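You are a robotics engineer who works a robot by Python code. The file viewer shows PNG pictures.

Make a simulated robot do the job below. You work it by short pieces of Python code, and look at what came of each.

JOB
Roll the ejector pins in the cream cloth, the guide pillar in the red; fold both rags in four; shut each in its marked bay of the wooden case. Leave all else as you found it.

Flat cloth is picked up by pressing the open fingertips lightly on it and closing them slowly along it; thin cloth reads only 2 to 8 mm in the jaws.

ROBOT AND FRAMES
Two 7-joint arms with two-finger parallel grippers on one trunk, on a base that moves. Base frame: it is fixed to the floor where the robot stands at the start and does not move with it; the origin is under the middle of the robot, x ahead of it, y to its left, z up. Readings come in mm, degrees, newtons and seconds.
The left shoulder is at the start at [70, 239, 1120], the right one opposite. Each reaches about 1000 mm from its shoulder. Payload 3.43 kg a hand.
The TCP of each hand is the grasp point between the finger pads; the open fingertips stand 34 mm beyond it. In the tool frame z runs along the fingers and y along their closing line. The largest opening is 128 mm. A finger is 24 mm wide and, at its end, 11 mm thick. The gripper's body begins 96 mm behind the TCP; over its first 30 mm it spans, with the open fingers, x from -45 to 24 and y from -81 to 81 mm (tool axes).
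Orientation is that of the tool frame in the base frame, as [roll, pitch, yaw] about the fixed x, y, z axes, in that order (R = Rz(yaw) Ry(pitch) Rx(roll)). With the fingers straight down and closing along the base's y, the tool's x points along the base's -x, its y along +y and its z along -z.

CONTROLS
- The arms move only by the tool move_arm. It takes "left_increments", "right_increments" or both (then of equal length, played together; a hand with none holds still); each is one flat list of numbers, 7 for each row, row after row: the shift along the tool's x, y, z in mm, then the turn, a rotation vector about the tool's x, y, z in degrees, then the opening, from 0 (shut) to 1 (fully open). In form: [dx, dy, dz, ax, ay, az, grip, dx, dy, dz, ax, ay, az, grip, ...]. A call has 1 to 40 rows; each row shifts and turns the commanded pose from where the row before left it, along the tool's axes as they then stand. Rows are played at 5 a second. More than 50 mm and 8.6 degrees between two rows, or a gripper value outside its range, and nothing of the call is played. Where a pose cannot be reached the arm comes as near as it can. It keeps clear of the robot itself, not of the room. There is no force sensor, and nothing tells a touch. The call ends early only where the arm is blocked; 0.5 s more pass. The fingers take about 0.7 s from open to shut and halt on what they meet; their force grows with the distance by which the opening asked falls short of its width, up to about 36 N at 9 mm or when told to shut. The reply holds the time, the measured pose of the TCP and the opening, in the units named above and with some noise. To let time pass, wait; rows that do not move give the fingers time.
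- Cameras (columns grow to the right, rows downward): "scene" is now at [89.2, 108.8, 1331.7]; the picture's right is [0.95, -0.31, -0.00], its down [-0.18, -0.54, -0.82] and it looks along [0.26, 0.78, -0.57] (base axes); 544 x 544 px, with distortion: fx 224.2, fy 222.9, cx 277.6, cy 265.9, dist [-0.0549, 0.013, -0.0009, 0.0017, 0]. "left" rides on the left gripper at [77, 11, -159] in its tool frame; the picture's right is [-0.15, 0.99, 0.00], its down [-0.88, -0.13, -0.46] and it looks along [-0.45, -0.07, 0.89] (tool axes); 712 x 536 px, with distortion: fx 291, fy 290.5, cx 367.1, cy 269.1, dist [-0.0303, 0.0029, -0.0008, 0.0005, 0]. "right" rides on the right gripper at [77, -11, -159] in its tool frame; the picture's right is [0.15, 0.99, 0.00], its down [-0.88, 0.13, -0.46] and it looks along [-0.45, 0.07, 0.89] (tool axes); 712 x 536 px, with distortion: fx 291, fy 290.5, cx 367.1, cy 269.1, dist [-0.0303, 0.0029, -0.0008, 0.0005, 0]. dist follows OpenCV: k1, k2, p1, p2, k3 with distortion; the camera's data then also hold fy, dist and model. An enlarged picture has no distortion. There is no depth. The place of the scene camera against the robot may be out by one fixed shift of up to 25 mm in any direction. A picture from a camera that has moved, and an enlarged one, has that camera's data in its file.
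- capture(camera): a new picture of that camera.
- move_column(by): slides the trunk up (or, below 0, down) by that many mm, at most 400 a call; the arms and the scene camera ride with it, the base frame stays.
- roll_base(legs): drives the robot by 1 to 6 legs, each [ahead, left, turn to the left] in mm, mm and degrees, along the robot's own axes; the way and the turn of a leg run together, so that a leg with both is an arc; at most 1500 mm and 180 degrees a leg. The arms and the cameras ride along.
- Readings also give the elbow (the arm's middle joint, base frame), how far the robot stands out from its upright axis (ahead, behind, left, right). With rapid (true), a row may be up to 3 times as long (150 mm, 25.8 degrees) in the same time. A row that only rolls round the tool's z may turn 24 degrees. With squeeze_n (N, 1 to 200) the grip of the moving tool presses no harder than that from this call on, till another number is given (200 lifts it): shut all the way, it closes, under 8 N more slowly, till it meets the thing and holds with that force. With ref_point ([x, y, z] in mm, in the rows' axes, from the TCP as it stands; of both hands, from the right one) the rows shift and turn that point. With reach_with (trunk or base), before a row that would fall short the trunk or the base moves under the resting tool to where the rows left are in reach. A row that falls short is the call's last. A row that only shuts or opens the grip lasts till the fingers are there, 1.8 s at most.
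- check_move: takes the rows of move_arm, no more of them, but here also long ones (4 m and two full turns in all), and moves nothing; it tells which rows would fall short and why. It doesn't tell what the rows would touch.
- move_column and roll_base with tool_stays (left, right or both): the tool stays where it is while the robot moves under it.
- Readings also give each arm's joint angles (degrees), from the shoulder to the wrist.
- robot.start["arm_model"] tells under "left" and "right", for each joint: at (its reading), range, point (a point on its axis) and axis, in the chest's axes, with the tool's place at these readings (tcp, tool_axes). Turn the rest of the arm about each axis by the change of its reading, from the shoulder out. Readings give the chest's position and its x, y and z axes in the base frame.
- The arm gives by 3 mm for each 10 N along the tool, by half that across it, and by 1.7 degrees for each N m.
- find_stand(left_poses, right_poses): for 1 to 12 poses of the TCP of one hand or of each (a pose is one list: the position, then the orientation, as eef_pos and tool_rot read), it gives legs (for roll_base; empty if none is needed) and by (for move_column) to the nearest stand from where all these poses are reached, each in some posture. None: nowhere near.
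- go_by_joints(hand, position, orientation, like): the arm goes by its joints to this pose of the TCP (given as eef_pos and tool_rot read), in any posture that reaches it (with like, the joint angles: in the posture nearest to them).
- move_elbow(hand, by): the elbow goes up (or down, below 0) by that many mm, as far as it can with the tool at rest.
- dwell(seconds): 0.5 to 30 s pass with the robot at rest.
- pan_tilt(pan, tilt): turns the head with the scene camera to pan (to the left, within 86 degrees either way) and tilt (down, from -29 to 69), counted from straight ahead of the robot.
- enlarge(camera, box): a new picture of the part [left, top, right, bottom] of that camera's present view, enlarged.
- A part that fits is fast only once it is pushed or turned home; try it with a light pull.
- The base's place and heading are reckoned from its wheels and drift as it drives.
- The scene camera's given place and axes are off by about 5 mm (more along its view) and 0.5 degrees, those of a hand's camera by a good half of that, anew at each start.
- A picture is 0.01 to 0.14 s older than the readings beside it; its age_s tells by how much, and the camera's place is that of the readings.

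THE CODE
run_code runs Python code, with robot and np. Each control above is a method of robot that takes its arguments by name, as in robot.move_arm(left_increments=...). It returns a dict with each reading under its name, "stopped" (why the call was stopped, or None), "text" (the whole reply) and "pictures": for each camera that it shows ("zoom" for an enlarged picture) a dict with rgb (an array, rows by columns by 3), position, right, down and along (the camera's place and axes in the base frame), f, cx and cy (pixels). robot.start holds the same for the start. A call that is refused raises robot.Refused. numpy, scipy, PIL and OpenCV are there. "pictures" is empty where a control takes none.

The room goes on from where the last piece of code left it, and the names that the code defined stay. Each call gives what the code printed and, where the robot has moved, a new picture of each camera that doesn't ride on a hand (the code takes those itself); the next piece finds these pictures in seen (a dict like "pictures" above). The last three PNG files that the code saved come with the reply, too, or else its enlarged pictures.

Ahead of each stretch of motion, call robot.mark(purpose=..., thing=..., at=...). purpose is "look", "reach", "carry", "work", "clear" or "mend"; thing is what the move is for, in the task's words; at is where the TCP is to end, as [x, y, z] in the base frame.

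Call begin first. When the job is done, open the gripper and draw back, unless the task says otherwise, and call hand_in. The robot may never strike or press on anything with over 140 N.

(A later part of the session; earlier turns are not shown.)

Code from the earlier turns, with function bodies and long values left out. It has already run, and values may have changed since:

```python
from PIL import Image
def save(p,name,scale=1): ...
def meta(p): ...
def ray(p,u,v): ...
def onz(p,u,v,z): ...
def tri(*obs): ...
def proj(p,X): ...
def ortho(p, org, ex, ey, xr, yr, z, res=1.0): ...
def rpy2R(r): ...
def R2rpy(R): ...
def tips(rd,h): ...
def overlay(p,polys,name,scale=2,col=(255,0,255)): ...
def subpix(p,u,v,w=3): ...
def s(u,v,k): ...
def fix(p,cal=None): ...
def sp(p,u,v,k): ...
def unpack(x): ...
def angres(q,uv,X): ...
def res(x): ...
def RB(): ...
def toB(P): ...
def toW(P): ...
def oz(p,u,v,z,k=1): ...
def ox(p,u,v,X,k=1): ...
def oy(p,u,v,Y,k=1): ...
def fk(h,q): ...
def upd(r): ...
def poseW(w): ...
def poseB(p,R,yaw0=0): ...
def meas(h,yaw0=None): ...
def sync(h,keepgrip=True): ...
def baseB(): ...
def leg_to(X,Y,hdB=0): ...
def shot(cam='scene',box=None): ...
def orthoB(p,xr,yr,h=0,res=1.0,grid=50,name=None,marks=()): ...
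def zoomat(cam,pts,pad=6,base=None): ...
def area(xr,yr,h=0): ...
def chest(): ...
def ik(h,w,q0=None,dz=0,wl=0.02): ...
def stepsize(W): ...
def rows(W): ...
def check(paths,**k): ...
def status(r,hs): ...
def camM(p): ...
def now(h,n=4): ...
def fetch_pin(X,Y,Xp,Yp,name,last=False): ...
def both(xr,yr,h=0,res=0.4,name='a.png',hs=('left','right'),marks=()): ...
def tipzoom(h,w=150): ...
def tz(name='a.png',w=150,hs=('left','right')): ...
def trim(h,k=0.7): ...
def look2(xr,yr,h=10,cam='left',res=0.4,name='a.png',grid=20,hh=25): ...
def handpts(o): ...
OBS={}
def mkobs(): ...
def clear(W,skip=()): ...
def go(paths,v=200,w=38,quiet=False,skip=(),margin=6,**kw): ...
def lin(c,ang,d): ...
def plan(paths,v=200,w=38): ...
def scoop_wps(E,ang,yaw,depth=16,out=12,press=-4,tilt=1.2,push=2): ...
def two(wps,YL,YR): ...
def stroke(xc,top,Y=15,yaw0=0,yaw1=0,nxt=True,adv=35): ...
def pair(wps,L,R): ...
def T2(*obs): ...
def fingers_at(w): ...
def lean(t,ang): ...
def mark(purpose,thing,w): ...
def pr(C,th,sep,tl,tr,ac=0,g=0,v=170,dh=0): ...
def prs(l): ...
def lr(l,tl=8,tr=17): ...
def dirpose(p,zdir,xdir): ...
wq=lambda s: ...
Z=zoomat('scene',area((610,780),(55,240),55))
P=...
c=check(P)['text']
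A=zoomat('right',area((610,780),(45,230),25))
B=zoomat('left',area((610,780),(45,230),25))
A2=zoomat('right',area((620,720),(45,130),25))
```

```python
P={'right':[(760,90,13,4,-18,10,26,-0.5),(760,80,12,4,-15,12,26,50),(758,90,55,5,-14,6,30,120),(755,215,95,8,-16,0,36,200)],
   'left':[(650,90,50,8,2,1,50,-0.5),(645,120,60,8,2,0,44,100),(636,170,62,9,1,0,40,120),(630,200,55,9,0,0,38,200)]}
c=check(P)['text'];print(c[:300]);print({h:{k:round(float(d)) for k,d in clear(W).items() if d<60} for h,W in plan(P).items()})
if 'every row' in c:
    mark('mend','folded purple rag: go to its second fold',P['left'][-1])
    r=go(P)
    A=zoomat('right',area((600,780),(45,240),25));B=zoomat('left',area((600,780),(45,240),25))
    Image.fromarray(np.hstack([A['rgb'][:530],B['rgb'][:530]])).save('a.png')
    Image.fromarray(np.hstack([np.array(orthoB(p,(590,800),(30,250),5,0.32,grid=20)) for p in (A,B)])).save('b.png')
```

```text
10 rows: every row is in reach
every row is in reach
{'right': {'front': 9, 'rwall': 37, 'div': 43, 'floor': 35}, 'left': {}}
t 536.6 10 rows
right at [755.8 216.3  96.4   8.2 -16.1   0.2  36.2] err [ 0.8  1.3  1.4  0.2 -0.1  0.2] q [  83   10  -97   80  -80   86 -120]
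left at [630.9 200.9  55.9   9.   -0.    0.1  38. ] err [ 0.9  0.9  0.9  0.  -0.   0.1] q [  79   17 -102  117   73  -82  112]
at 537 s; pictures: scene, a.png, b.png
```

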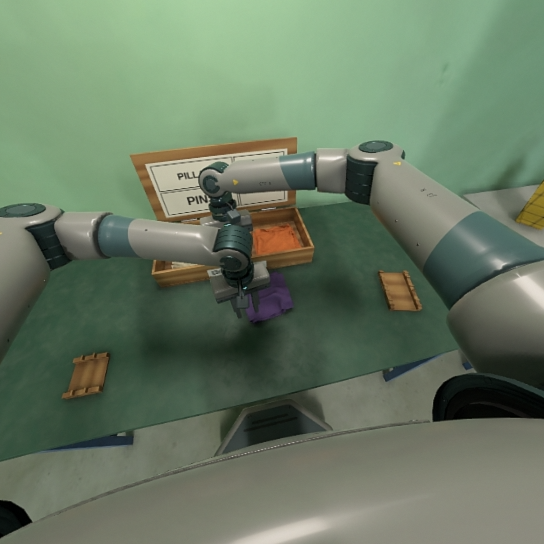

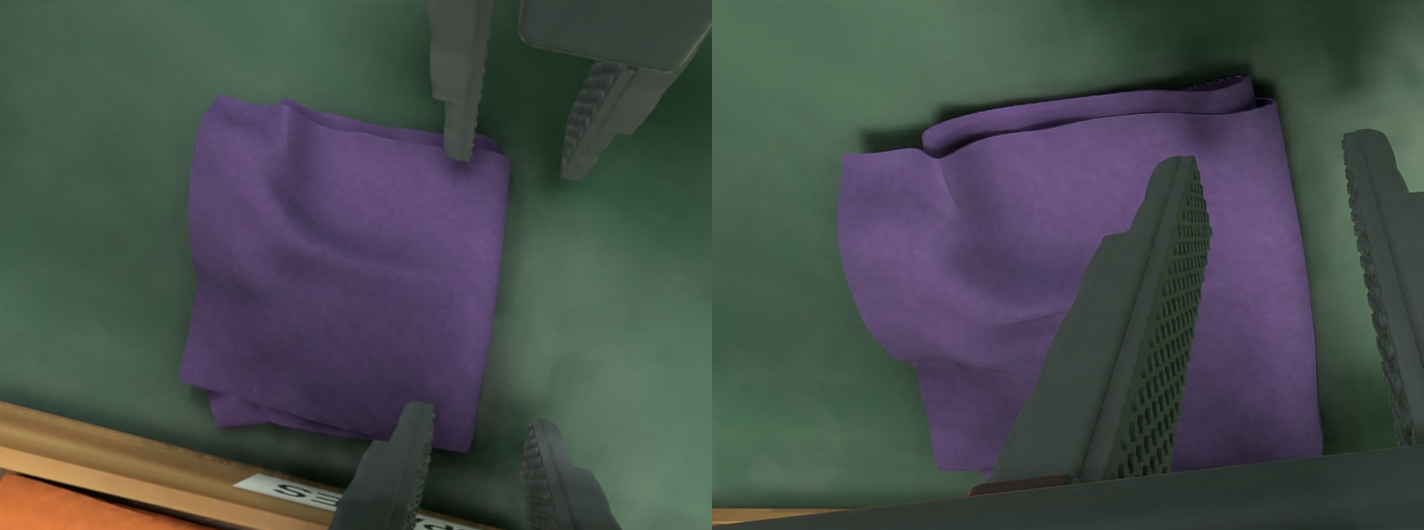

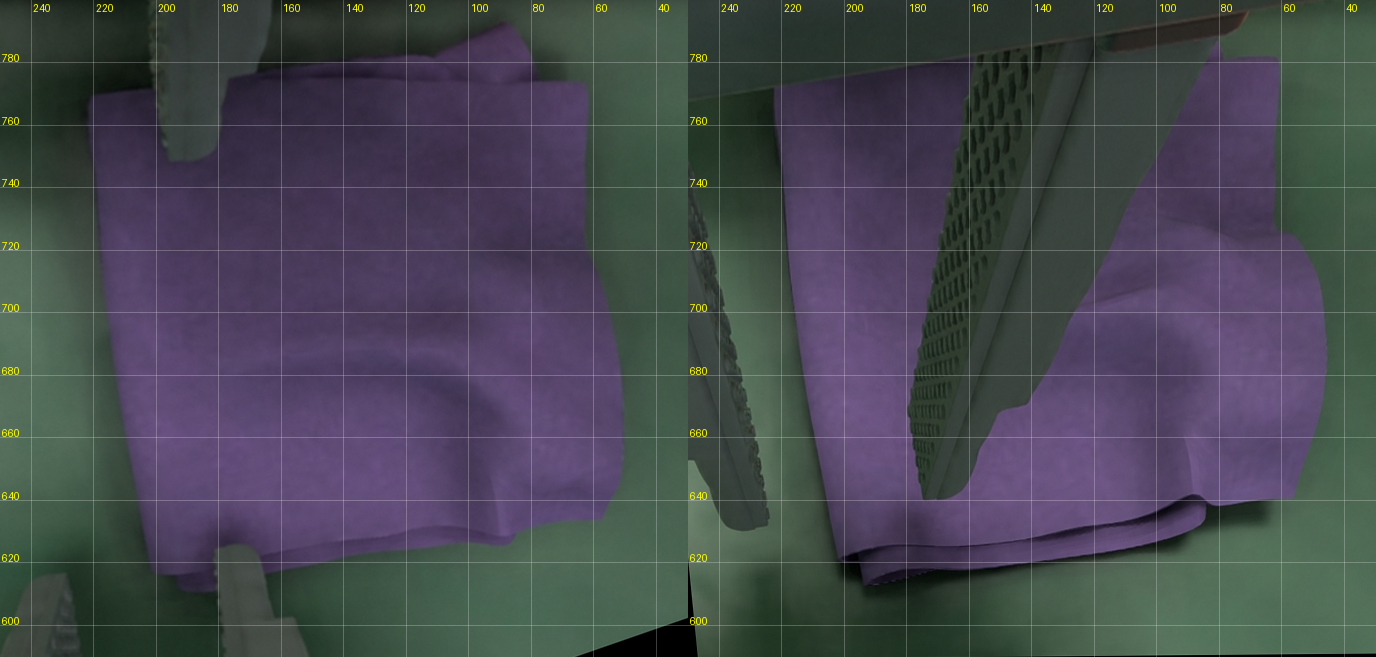

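```python
dl,sl=scoop_wps((636,205),100,10,depth=26,out=11,press=-2,tilt=4.5)
dr,sr=scoop_wps((754,221),94,4,depth=24,out=13,press=-1.5,tilt=4.5)
add=lambda l,da:[w[:4]+(w[4]+da,)+w[5:] for w in l]
dl,sl,dr,sr=add(dl,8),add(sl,8),add(dr,-10),add(sr,-10)
dl[0]=dl[0][:2]+(22,)+dl[0][3:7]+(130,);dr[0]=dr[0][:2]+(24,)+dr[0][3:7]+(130,)
el,er=sl[-1],sr[-1]
P={'left':dl+sl+[(el[0],el[1]-6,30,8,9,0,0,70)],'right':dr+sr+[(er[0],er[1]-6,30,6,-12,0,0,70)]}
c=check(P)['text'];print(c[:400]);print({h:{k:round(float(d)) for k,d in clear(W).items() if d<60} for h,W in plan(P).items()})
if 'every row' in c:
    mark('reach','folded purple rag: both ends of its fold',dl[-1]);trim('left');trim('right')
    r=go(P)
    A=zoomat('right',area((600,780),(45,240),35));B=zoomat('left',area((600,780),(45,240),35))
    Image.fromarray(np.hstack([A['rgb'][:530],B['rgb'][:530]])).save('a.png');tz('b.png',90)
```

```text
20 rows: every row is in reach
every row is in reach
{'left': {}, 'right': {'front': 27, 'div': 33, 'floor': 39}}
t 541.4 20 rows
left at [639.3 176.   30.1   8.    9.2  -0.1   4.2] err [-0.7 -0.4  0.1 -0.   0.2 -0.1] q [  76   12 -106  118   60  -83  119]
right at [753.6 197.3  29.9   6.  -12.1   0.1   3.3] err [-1.9  3.2 -0.1 -0.  -0.1  0.1] q [  79   13 -101   83  -88   80 -116]
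at 541 s; pictures: scene, a.png, b.png
```

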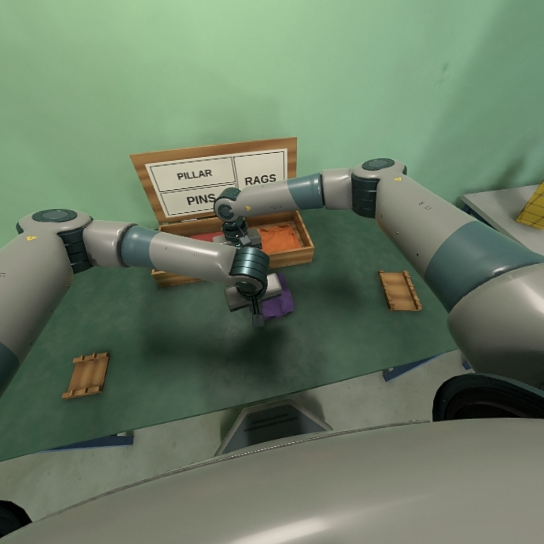

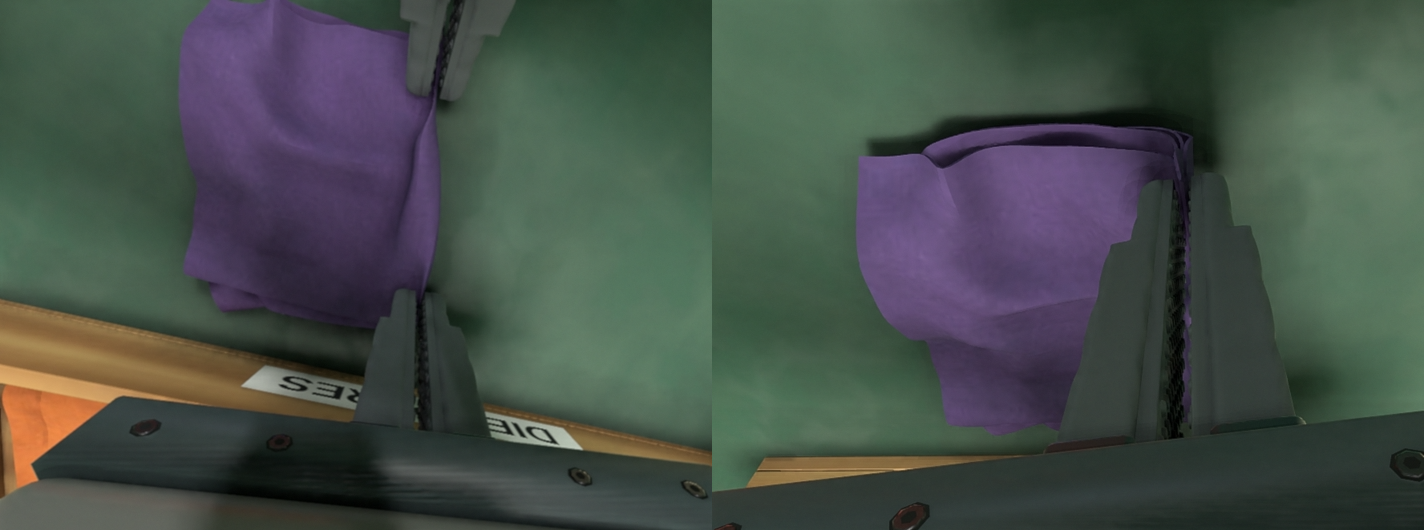

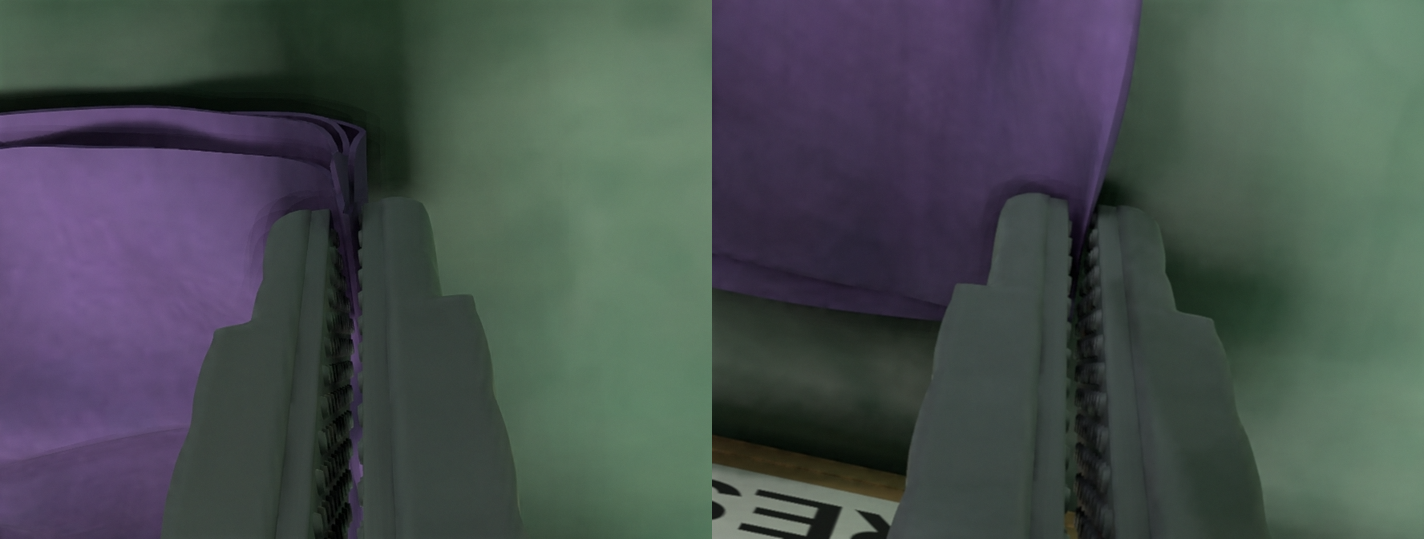

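```python
P=prs([((697,150,85),8,115,9,13,0,0,140),((700,115,160),-10,115,9,14,0,0,160),((715,85,185),-50,115,9,15,2,0,160),((745,60,185),-90,115,9,16,4,0,130)])
c=check(P)['text'];print(c[:400]);print({h:{k:round(float(d)) for k,d in clear(W).items() if d<60} for h,W in plan(P).items()})
if 'every row' in c:
    mark('carry','folded purple rag to the RAGS bay',P['right'][-1])
    r=go(P)
    Z=zoomat('scene',[[745,-40,20],[745,160,20],[745,-40,200],[745,160,200]]);save(Z,'b.png',1.6)
    A=zoomat('left',[[690,140,30],[800,140,30],[745,-20,40],[745,120,185]]);B=zoomat('right',[[690,140,30],[800,140,30],[745,-20,40],[745,120,185]])
    Image.fromarray(np.hstack([A['rgb'][:530],B['rgb'][:530]])).save('a.png')
```

```text
18 rows: every row is in reach
every row is in reach
{'left': {}, 'right': {'front': 30, 'div': 34, 'floor': 46}}
t 545.6 18 rows
left at [744.  116.  183.1 -89.9   4.   -9.1   4. ] err [-1.  -1.5 -1.9  0.1 -0.  -0.1] q [ 91  12 -95 102  86 -76   1]
right at [744.8   2.2 185.4 -89.9   3.9  16.    3.3] err [-0.2 -0.3  0.4  0.1 -0.1  0. ] q [ 92  52 -97 116 -88  68 -27]
at 547 s; pictures: scene, b.png, a.png
```

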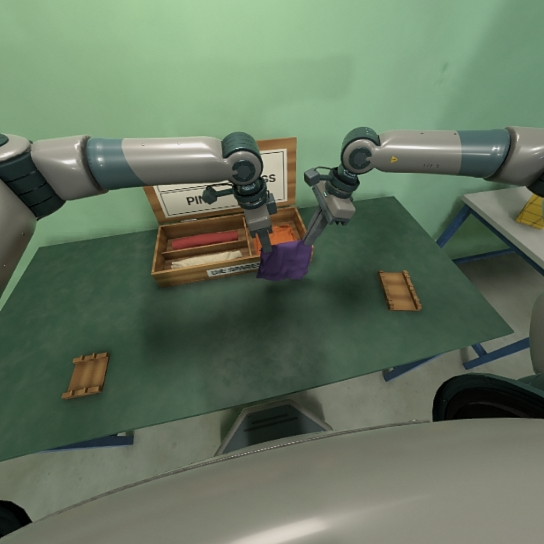

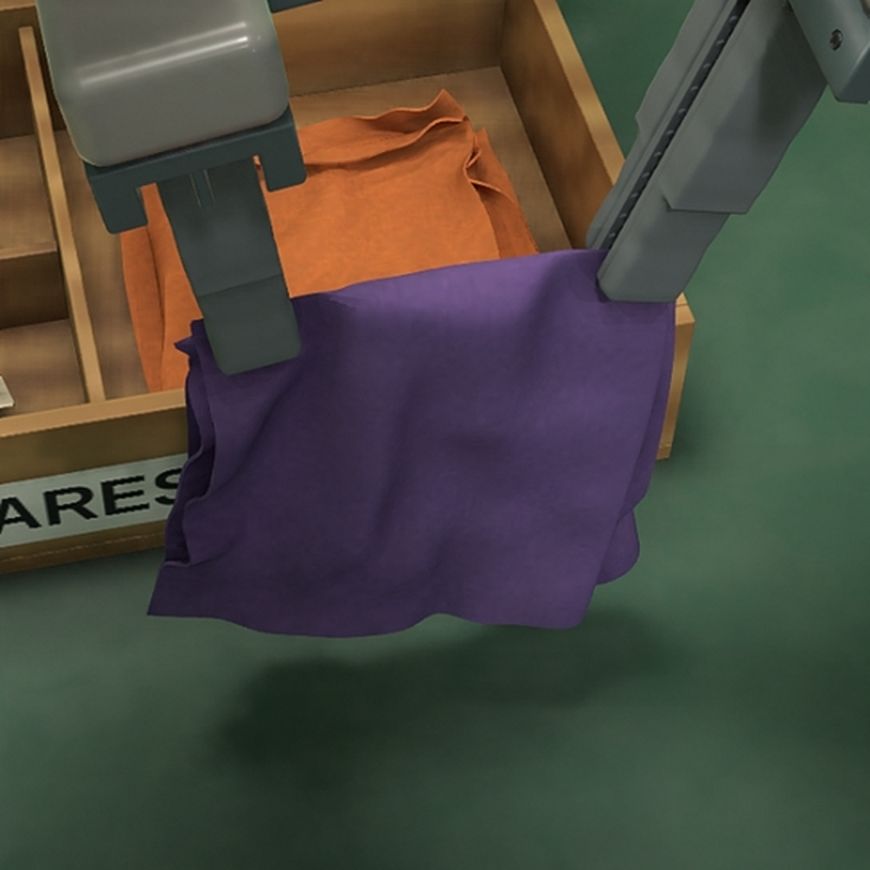

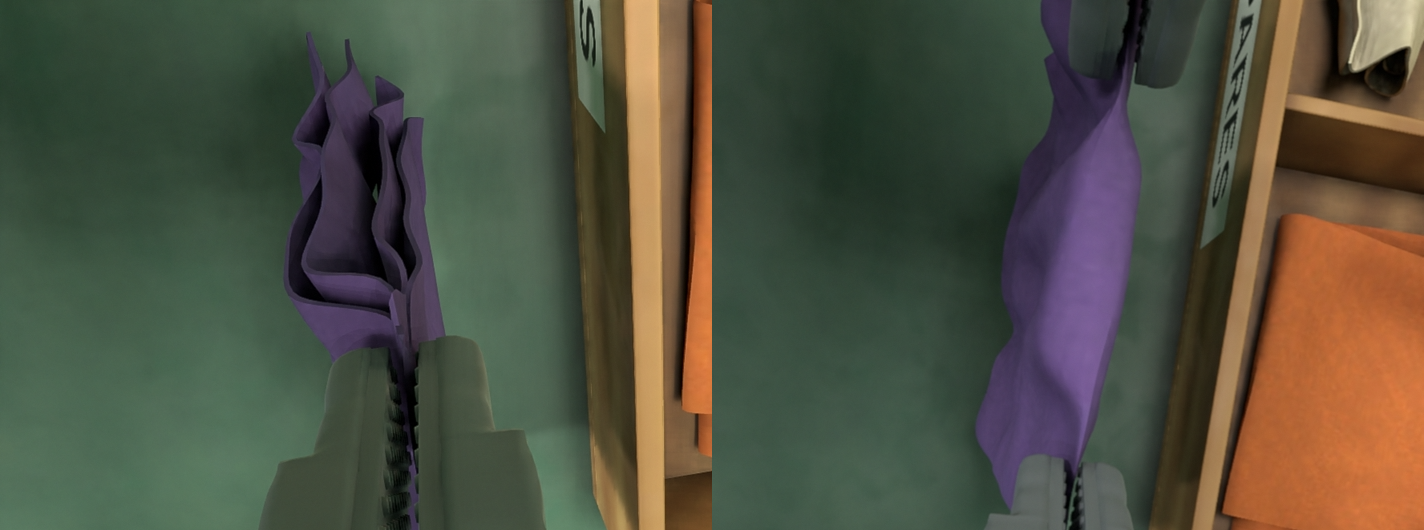

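```python
wp=[(800,178,2,130),(850,158,0,130),(892,124,0,130),(928,98,4,120),(957,72,9,110),(975,46,12,90),(979,33,13,60)]
P={'left':[(w[0],113,w[1],-90,w[2],-9,0,w[3]) for w in wp],'right':[(w[0],-1,w[1],-90,w[2],15,0,w[3]) for w in wp]}
c=check(P)['text'];print(c[:400]);print({h:{k:round(float(d)) for k,d in clear(W).items() if d<40} for h,W in plan(P).items()})
if 'every row' in c:
    mark('carry','folded purple rag into the RAGS bay',P['right'][-1])
    r=go(P)
    Z=zoomat('scene',area((820,1040),(-50,170),80));save(Z,'b.png',1.5)
    A=zoomat('left',area((815,1040),(-50,165),30));B=zoomat('right',area((815,1040),(-50,165),30))
    Image.fromarray(np.hstack([A['rgb'][:530],B['rgb'][:530]])).save('a.png')
    Image.fromarray(np.hstack([np.array(orthoB(p,(810,1046),(-53,168),26,0.4,grid=20)) for p in (A,B)])).save('c.png')
```

```text
13 rows: every row is in reach
every row is in reach
{'left': {'div': 28, 'floor': 21, 'lid1': 22, 'lid2': 27, 'lid3': 38}, 'right': {'rwall': 18, 'floor': 20, 'lid1': 21, 'lid2': 27, 'lid3': 39}}
t 550.3 13 rows
left at [977.1 111.8  32.4 -90.   12.8  -8.8   3.7] err [-1.9 -1.2 -0.6 -0.  -0.2  0.2] q [ 78  -3 -99  44  82 -60 -39]
right at [977.5   0.1  32.2 -89.9  12.7  15.    3.3] err [-1.5  1.1 -0.8  0.1 -0.3  0. ] q [ 78  31 -98  66 -88  54 -56]
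at 550 s; pictures: scene, b.png, a.png, c.png
```

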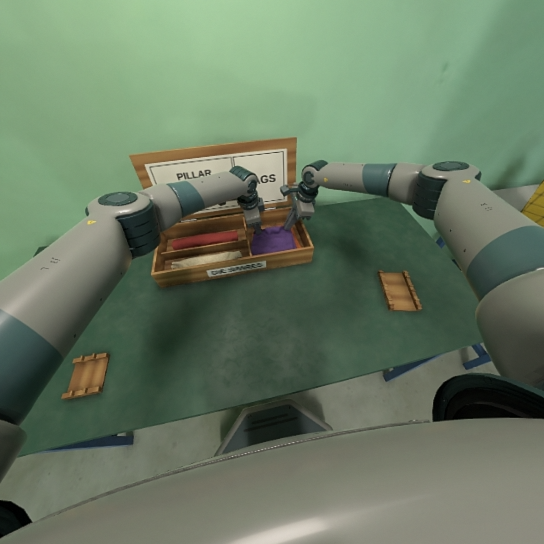

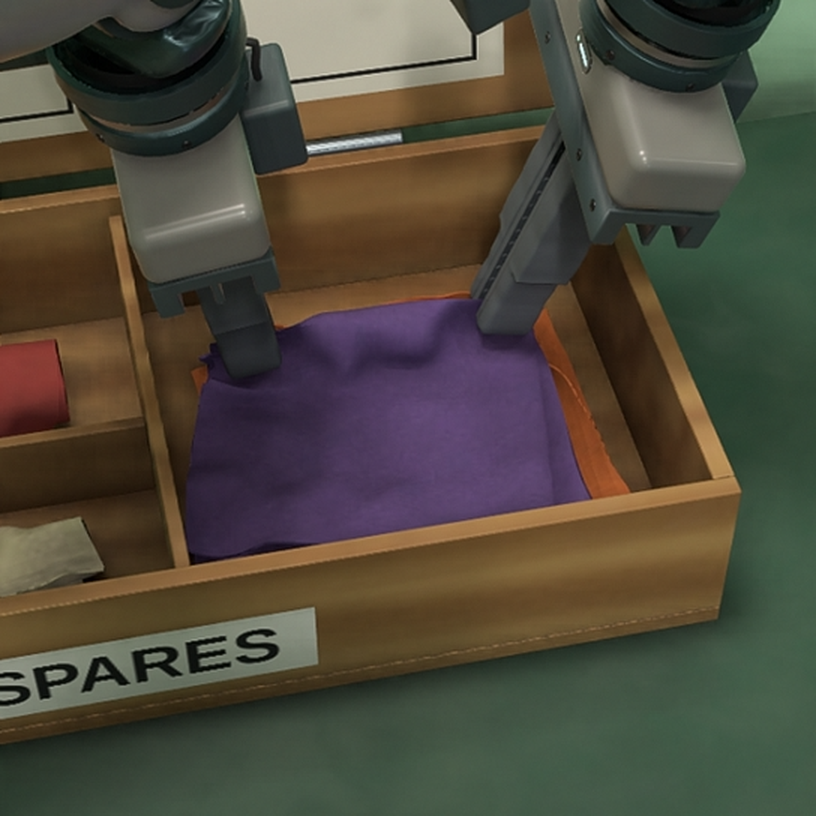

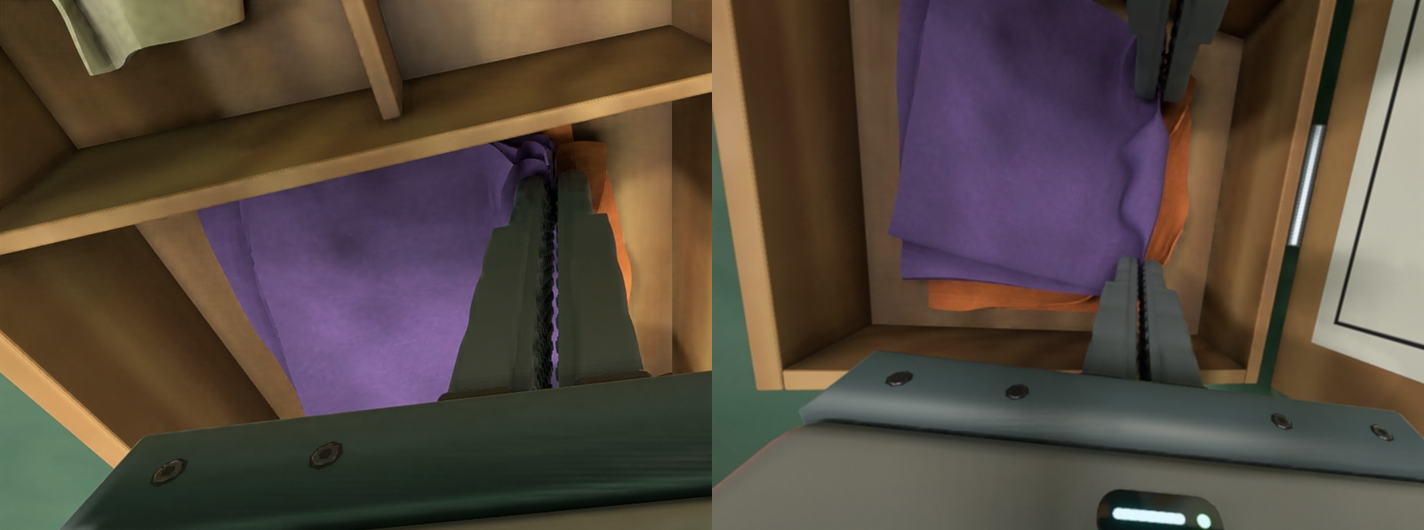

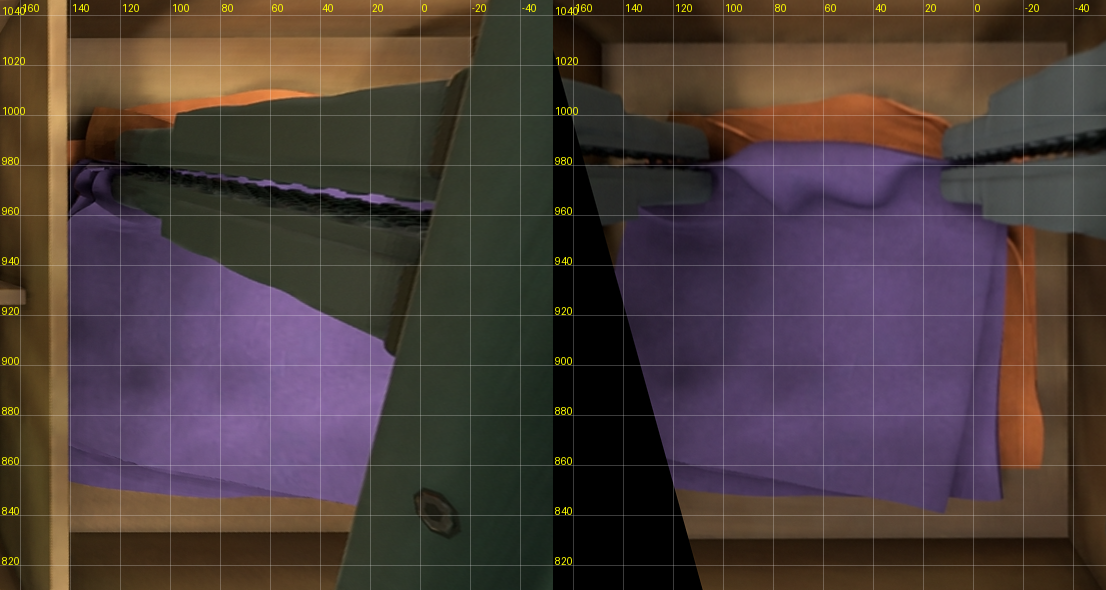

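```python
trim('left');trim('right')
wp=[(991,34,14,32,-0.6),(992,32,16,32,-0.2),(1000,31,18,18,-0.6),(992,70,17,28,100)]
P={'left':[(w[0],112,w[1],-90,w[2],-9,w[3],w[4]) for w in wp]+[(930,150,175,-90,12,-8,34,200)],
   'right':[(w[0],-1,w[1]+1,-90,w[2],15,w[3],w[4]) for w in wp]+[(945,0,175,-90,16,10,40,200)]}
c=check(P)['text'];print(c[:400]);print({h:{k:round(float(d)) for k,d in clear(W).items() if d<40} for h,W in plan(P).items()})
if 'every row' in c:
    mark('clear','folded purple rag',P['right'][-1])
    r=go(P)
    Z=zoomat('scene',area((820,1040),(-50,170),80));save(Z,'b.png',1.5)
    A=zoomat('left',area((815,1040),(-50,165),30));B=zoomat('right',area((815,1040),(-50,165),30))
    Image.fromarray(np.hstack([A['rgb'][:530],B['rgb'][:530]])).save('a.png')
    Image.fromarray(np.hstack([np.array(orthoB(p,(810,1046),(-53,168),26,0.4,grid=20)) for p in (A,B)])).save('c.png')
```

```text
13 rows: every row is in reach
every row is in reach
{'left': {'back': 21, 'div': 29, 'ldiv': 39, 'floor': 15, 'lid0': 26, 'lid1': 15, 'lid2': 17, 'lid3': 29}, 'right': {'back': 20, 'rwall': 17, 'floor': 15, 'lid0': 26, 'lid1': 14, 'lid2': 17, 'lid3': 29}}
t 553.5 13 rows
left at [931.3 149.7 173.6 -89.8  12.1  -8.   34.7] err [ 1.3 -0.3 -1.4  0.2  0.1 -0. ] q [ 91   9 -97  72  85 -71 -25]
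right at [946.   -1.1 175.7 -89.7  16.1  10.2  40.3] err [ 1.  -1.1  0.7  0.3  0.1  0.2] q [  92   37 -100   86  -93   63  -40]
at 554 s; pictures: scene, b.png, a.png, c.png
```

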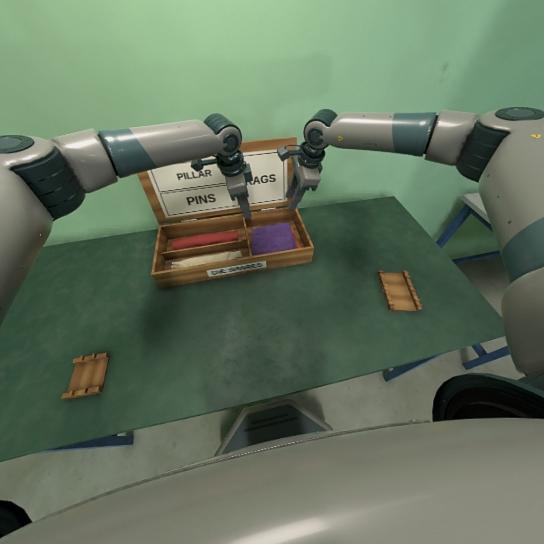

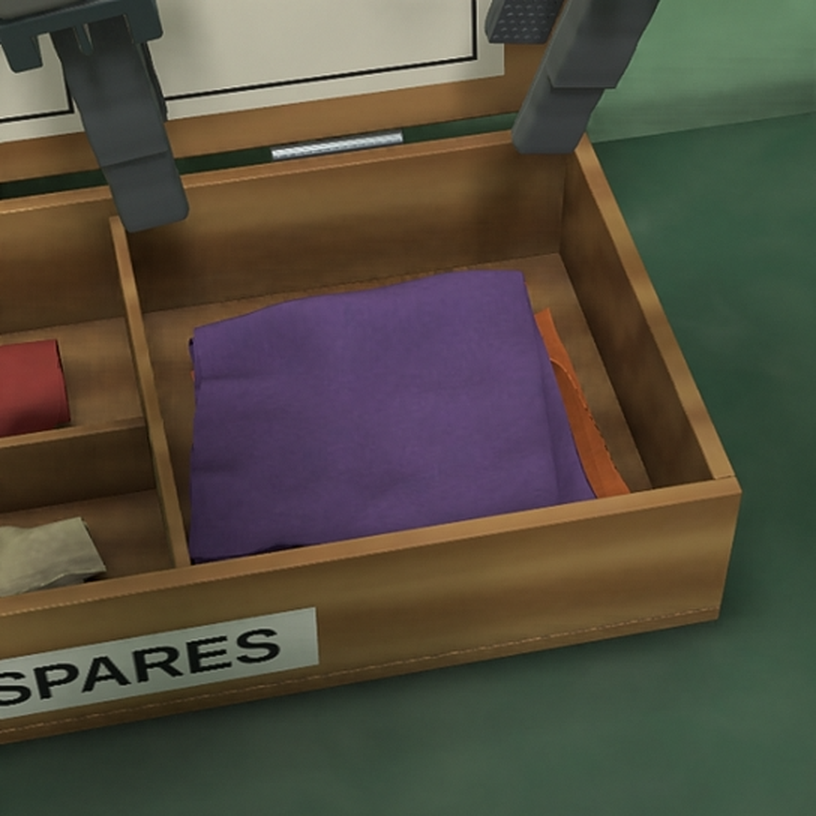

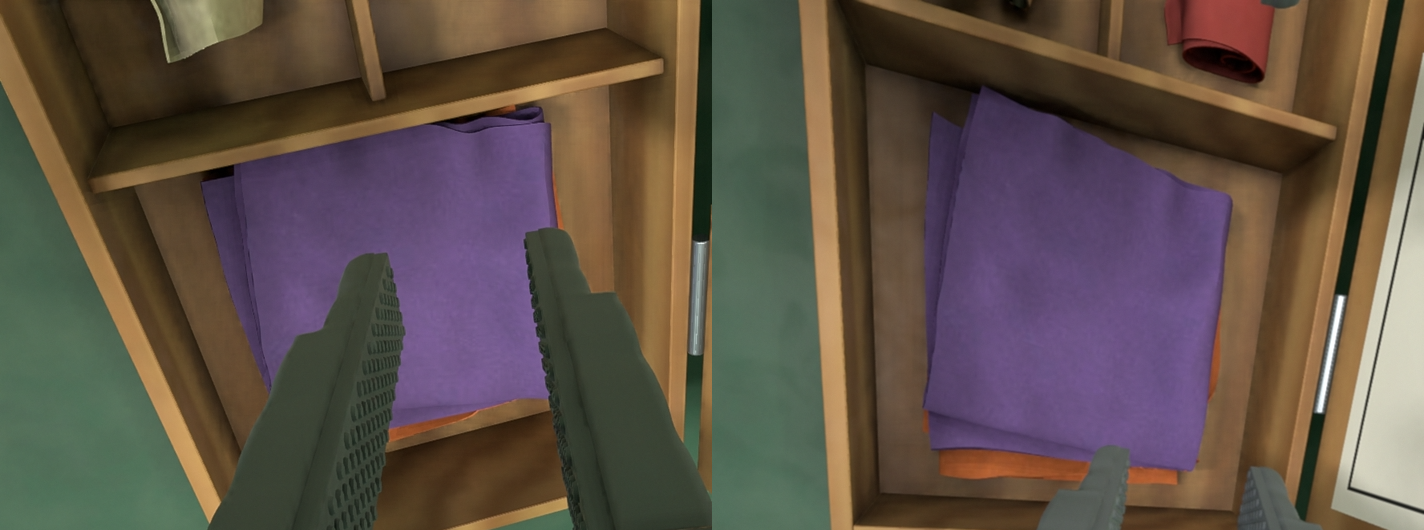

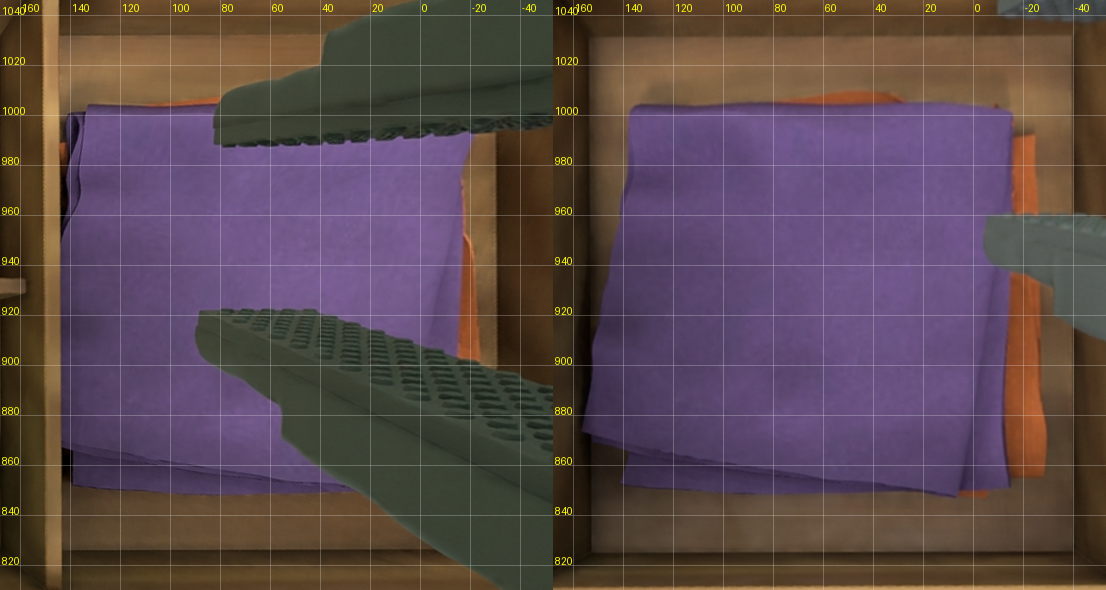

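```python
Lf=shot('left');Rr=shot('right');Image.fromarray(np.hstack([Lf['rgb'],Rr['rgb']])).save('a.png')
Z=zoomat('scene',[[810,-60,0],[810,490,0],[1090,-60,330],[1090,490,330]]);save(Z,'b.png',2)
A=zoomat('right',area((820,1038),(165,300),40));B=zoomat('left',area((820,1038),(165,380),40))
Image.fromarray(np.hstack([A['rgb'][:530],B['rgb'][:530]])).save('c.png')
print({k:v for k,v in OBS.items() if k.startswith('lid') or k in('front','back','wall')})
```

```text
{'front': ((810, -53, 0), (818, 483, 78)), 'back': ((1038, -53, 0), (1046, 483, 78)), 'wall': ((1150, -2000, -900), (1300, 2000, 1500)), 'lid0': ((1042, -53, 80), (1072, 483, 122)), 'lid1': ((1049, -53, 122), (1079, 483, 164)), 'lid2': ((1056, -53, 164), (1086, 483, 206)), 'lid3': ((1063, -53, 206), (1093, 483, 248)), 'lid4': ((1070, -53, 248), (1100, 483, 290)), 'lid5': ((1077, -53, 290), (1107, 483, 332))}
at 554 s; pictures: a.png, b.png, c.png
```

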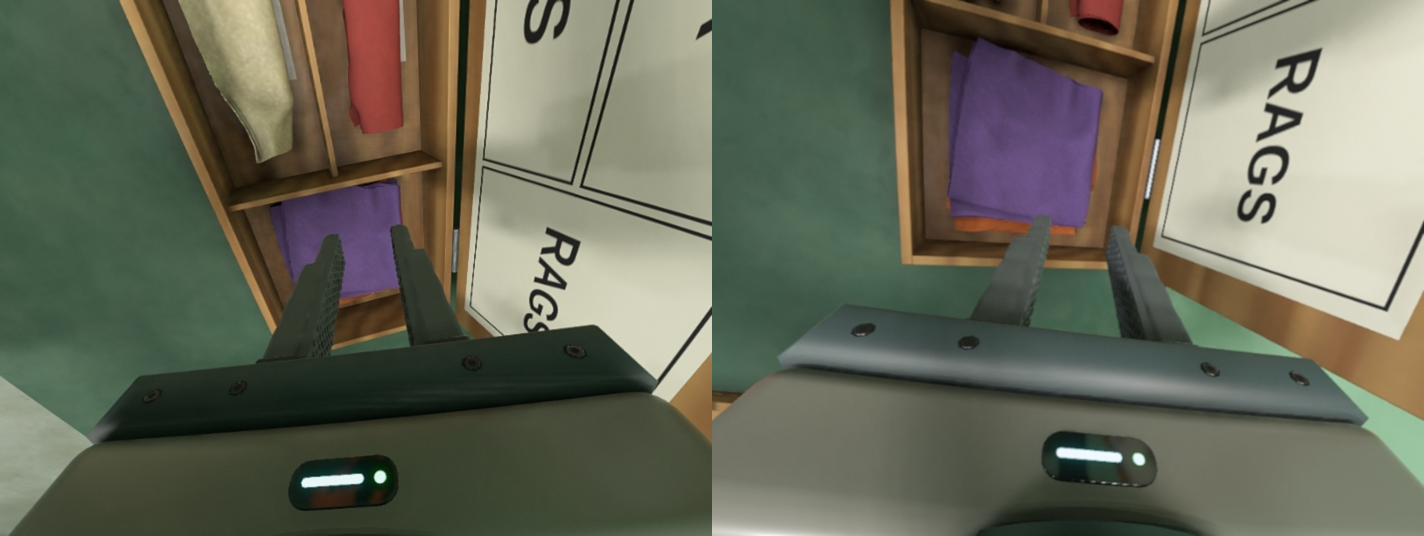

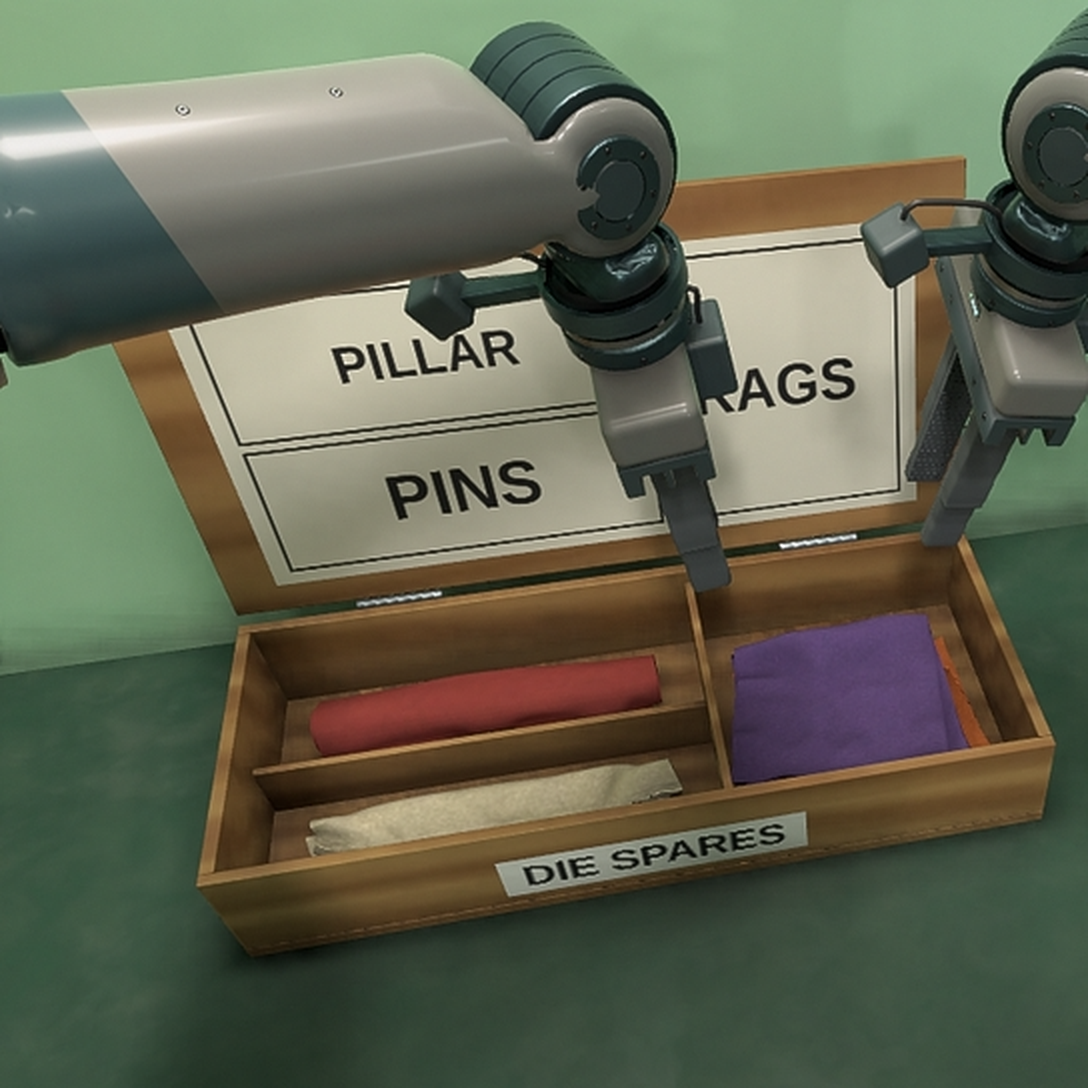

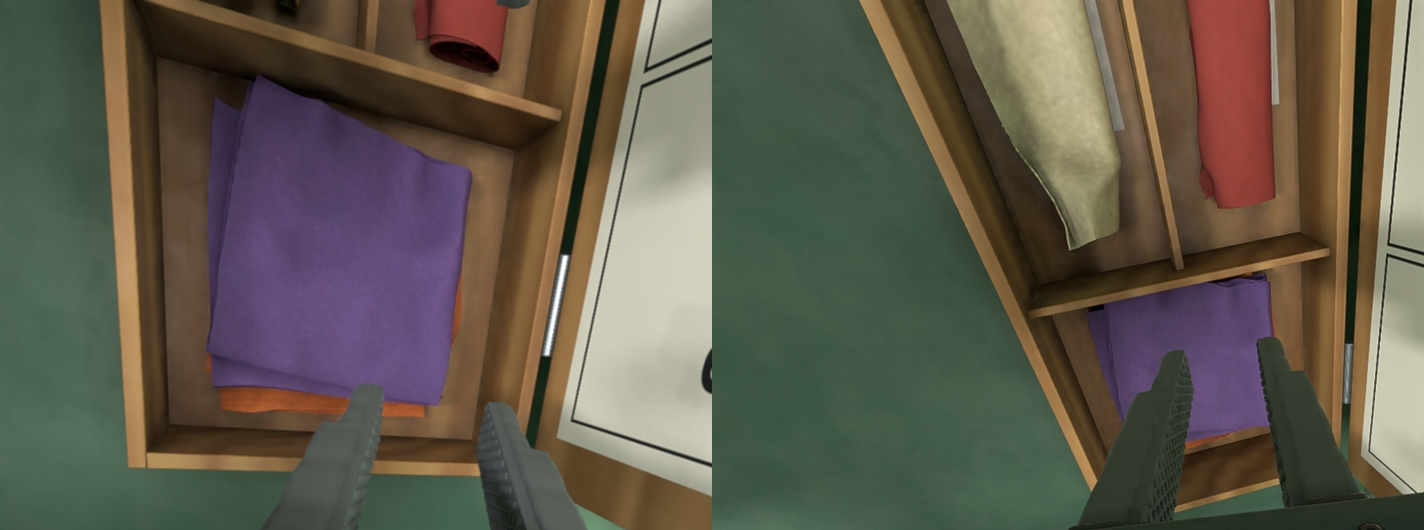

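```python
P={'right':[(985,45,295,-90,24,5,44,180),(1035,90,368,-90,29,0,46,150)],
   'left':[(820,290,230,-90,8,-4,60,220),(715,410,235,-90,4,0,80,200)]}
c=check(P)['text'];print(c[:400]);print({h:{k:round(float(d)) for k,d in clear(W).items() if d<40} for h,W in plan(P).items()})
if 'every row' in c:
    mark('reach','lid of the case',P['right'][-1])
    r=go(P)
    Rr=shot('right');Lf=shot('left');save(Rr,'r.png',1.6)
    Z=zoomat('scene',[[1090,-70,330],[1090,150,380],[1050,-70,60],[1050,150,60]]);save(Z,'b.png',1.6)
    save(Lf,'l.png',1.6)
```

```text
10 rows: every row is in reach
every row is in reach
{'right': {}, 'left': {}}
t 556.9 10 rows
right at [1036.4   90.9  367.4  -90.1   28.8   -0.1   46.4] err [ 1.4  0.9 -0.6 -0.1 -0.2 -0.1] q [106  19 -98  70 -98  74 -37]
left at [715.5 411.1 234.7 -90.1   4.1  -0.1  80.3] err [ 0.5  1.1 -0.3 -0.1  0.1 -0.1] q [101  46 -99 123  92 -84 -14]
at 557 s; pictures: scene, r.png, b.png, l.png
```

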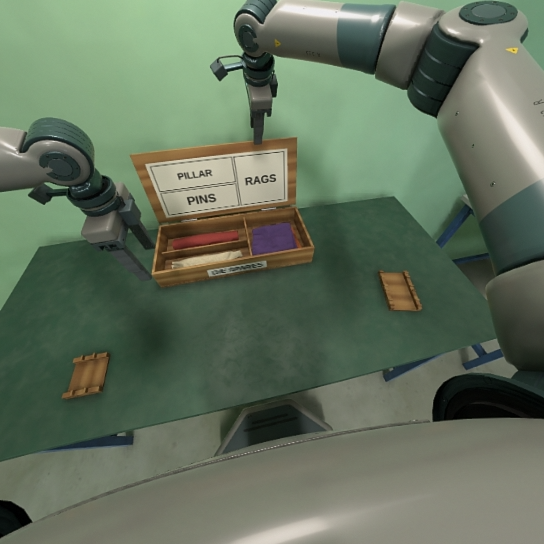

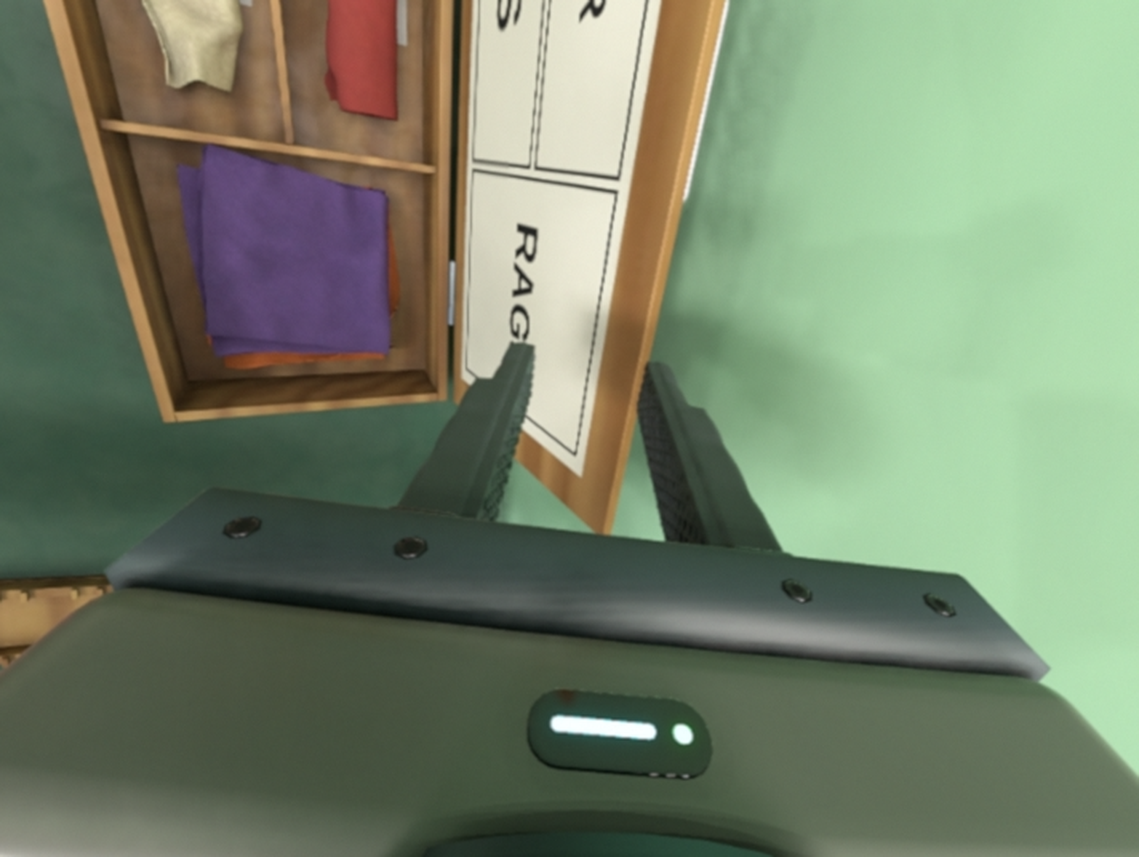

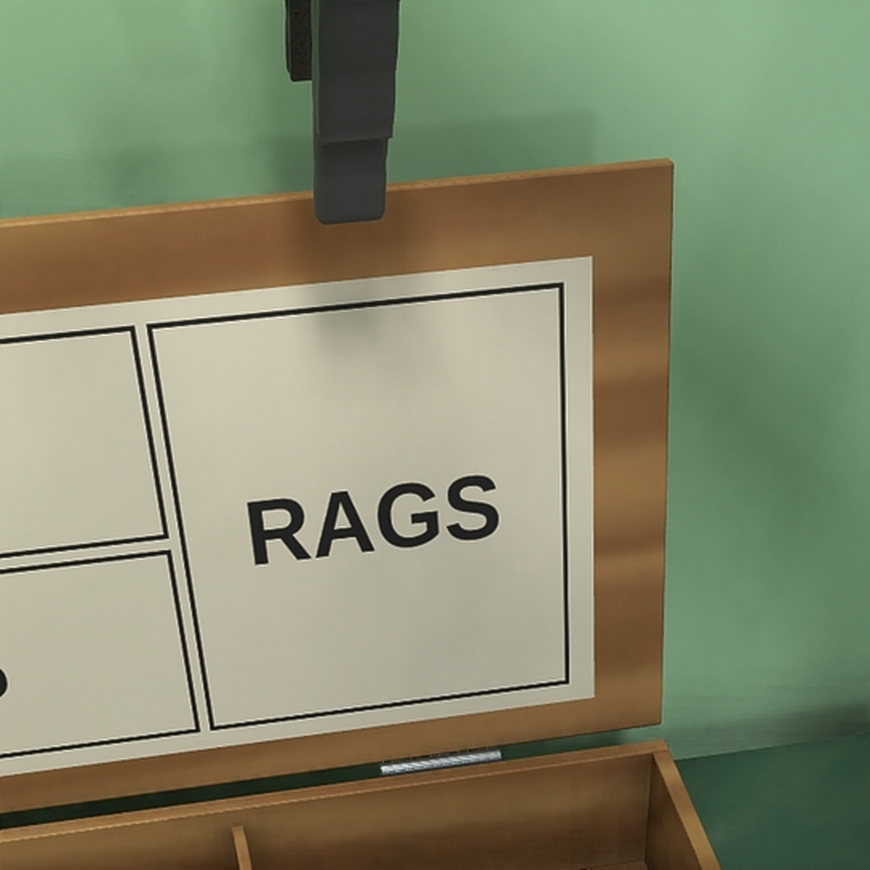

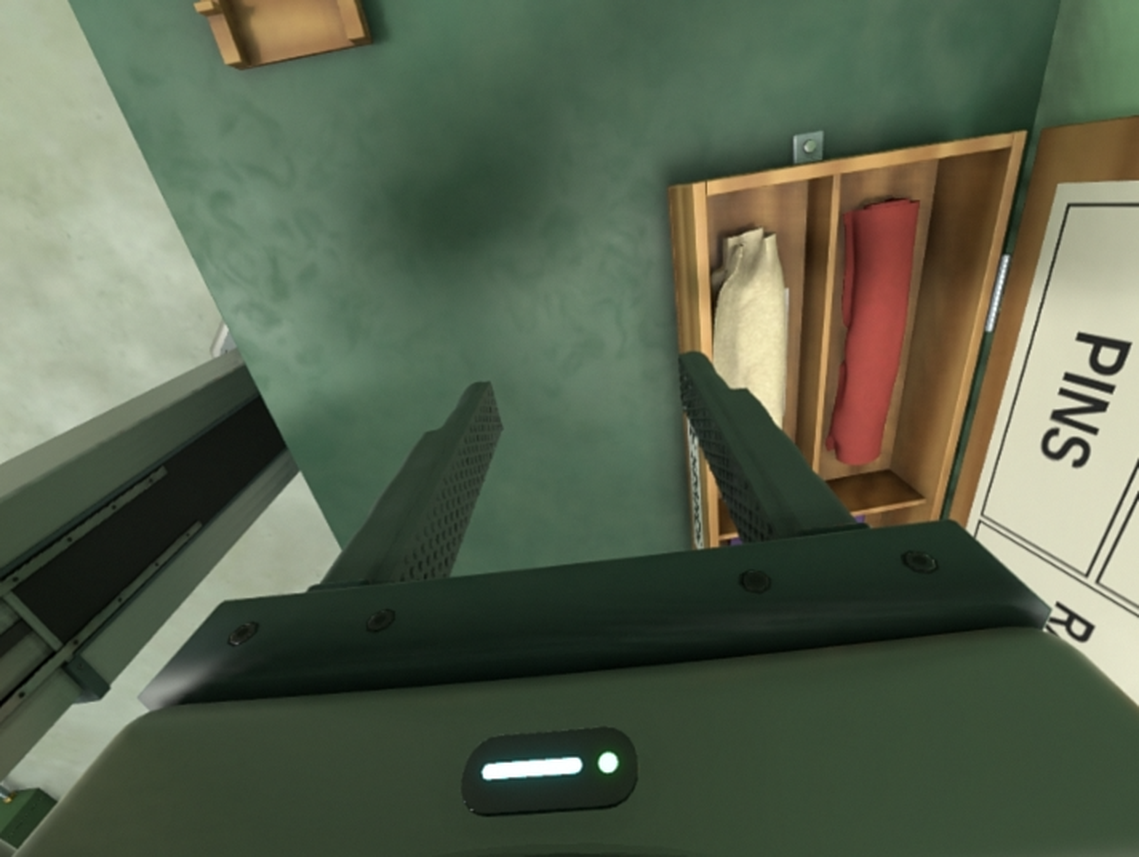

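```python
A=shot('right',[380,0,560,135]);B=shot('right',[330,250,450,340]);C=shot('right',[230,150,370,255])
Image.fromarray(np.vstack([np.hstack([A['rgb'][:530],B['rgb'][:530]]),np.hstack([C['rgb'][:530],np.zeros_like(C['rgb'][:530])])])).save('a.png')
Z2=zoomat('scene',[[1090,130,330],[1090,300,360]]);save(Z2,'b.png',1.5)
print('sheet corner top',T2((Z,592,257,1.6),(Rr,582,475,1.6)))
print('hinge right end',T2((Z,500,755,1.6),(Rr,451,325,1.6)),'left end',T2((Z,382,769,1.6),(Rr,452,261,1.6)))
print('rim back right',T2((Z,665,742,1.6),(Rr,446,401,1.6)),'lid bottom right',T2((Z,660,723,1.6),(Rr,455,403,1.6)))
```

```text
sheet corner top (array([1093.8,  -18.7,  291. ]), [1.3, 1.3])
hinge right end (array([1053.3,   28.6,   76.1]), [0.2, 0.2]) left end (array([1052.7,   88.6,   77.4]), [0.6, 0.6])
rim back right (array([1050.1,  -55.2,   72.9]), [0.1, 0.1]) lid bottom right (array([1058. ,  -54.8,   79. ]), [0.6, 0.6])
at 557 s; pictures: a.png, b.png
```

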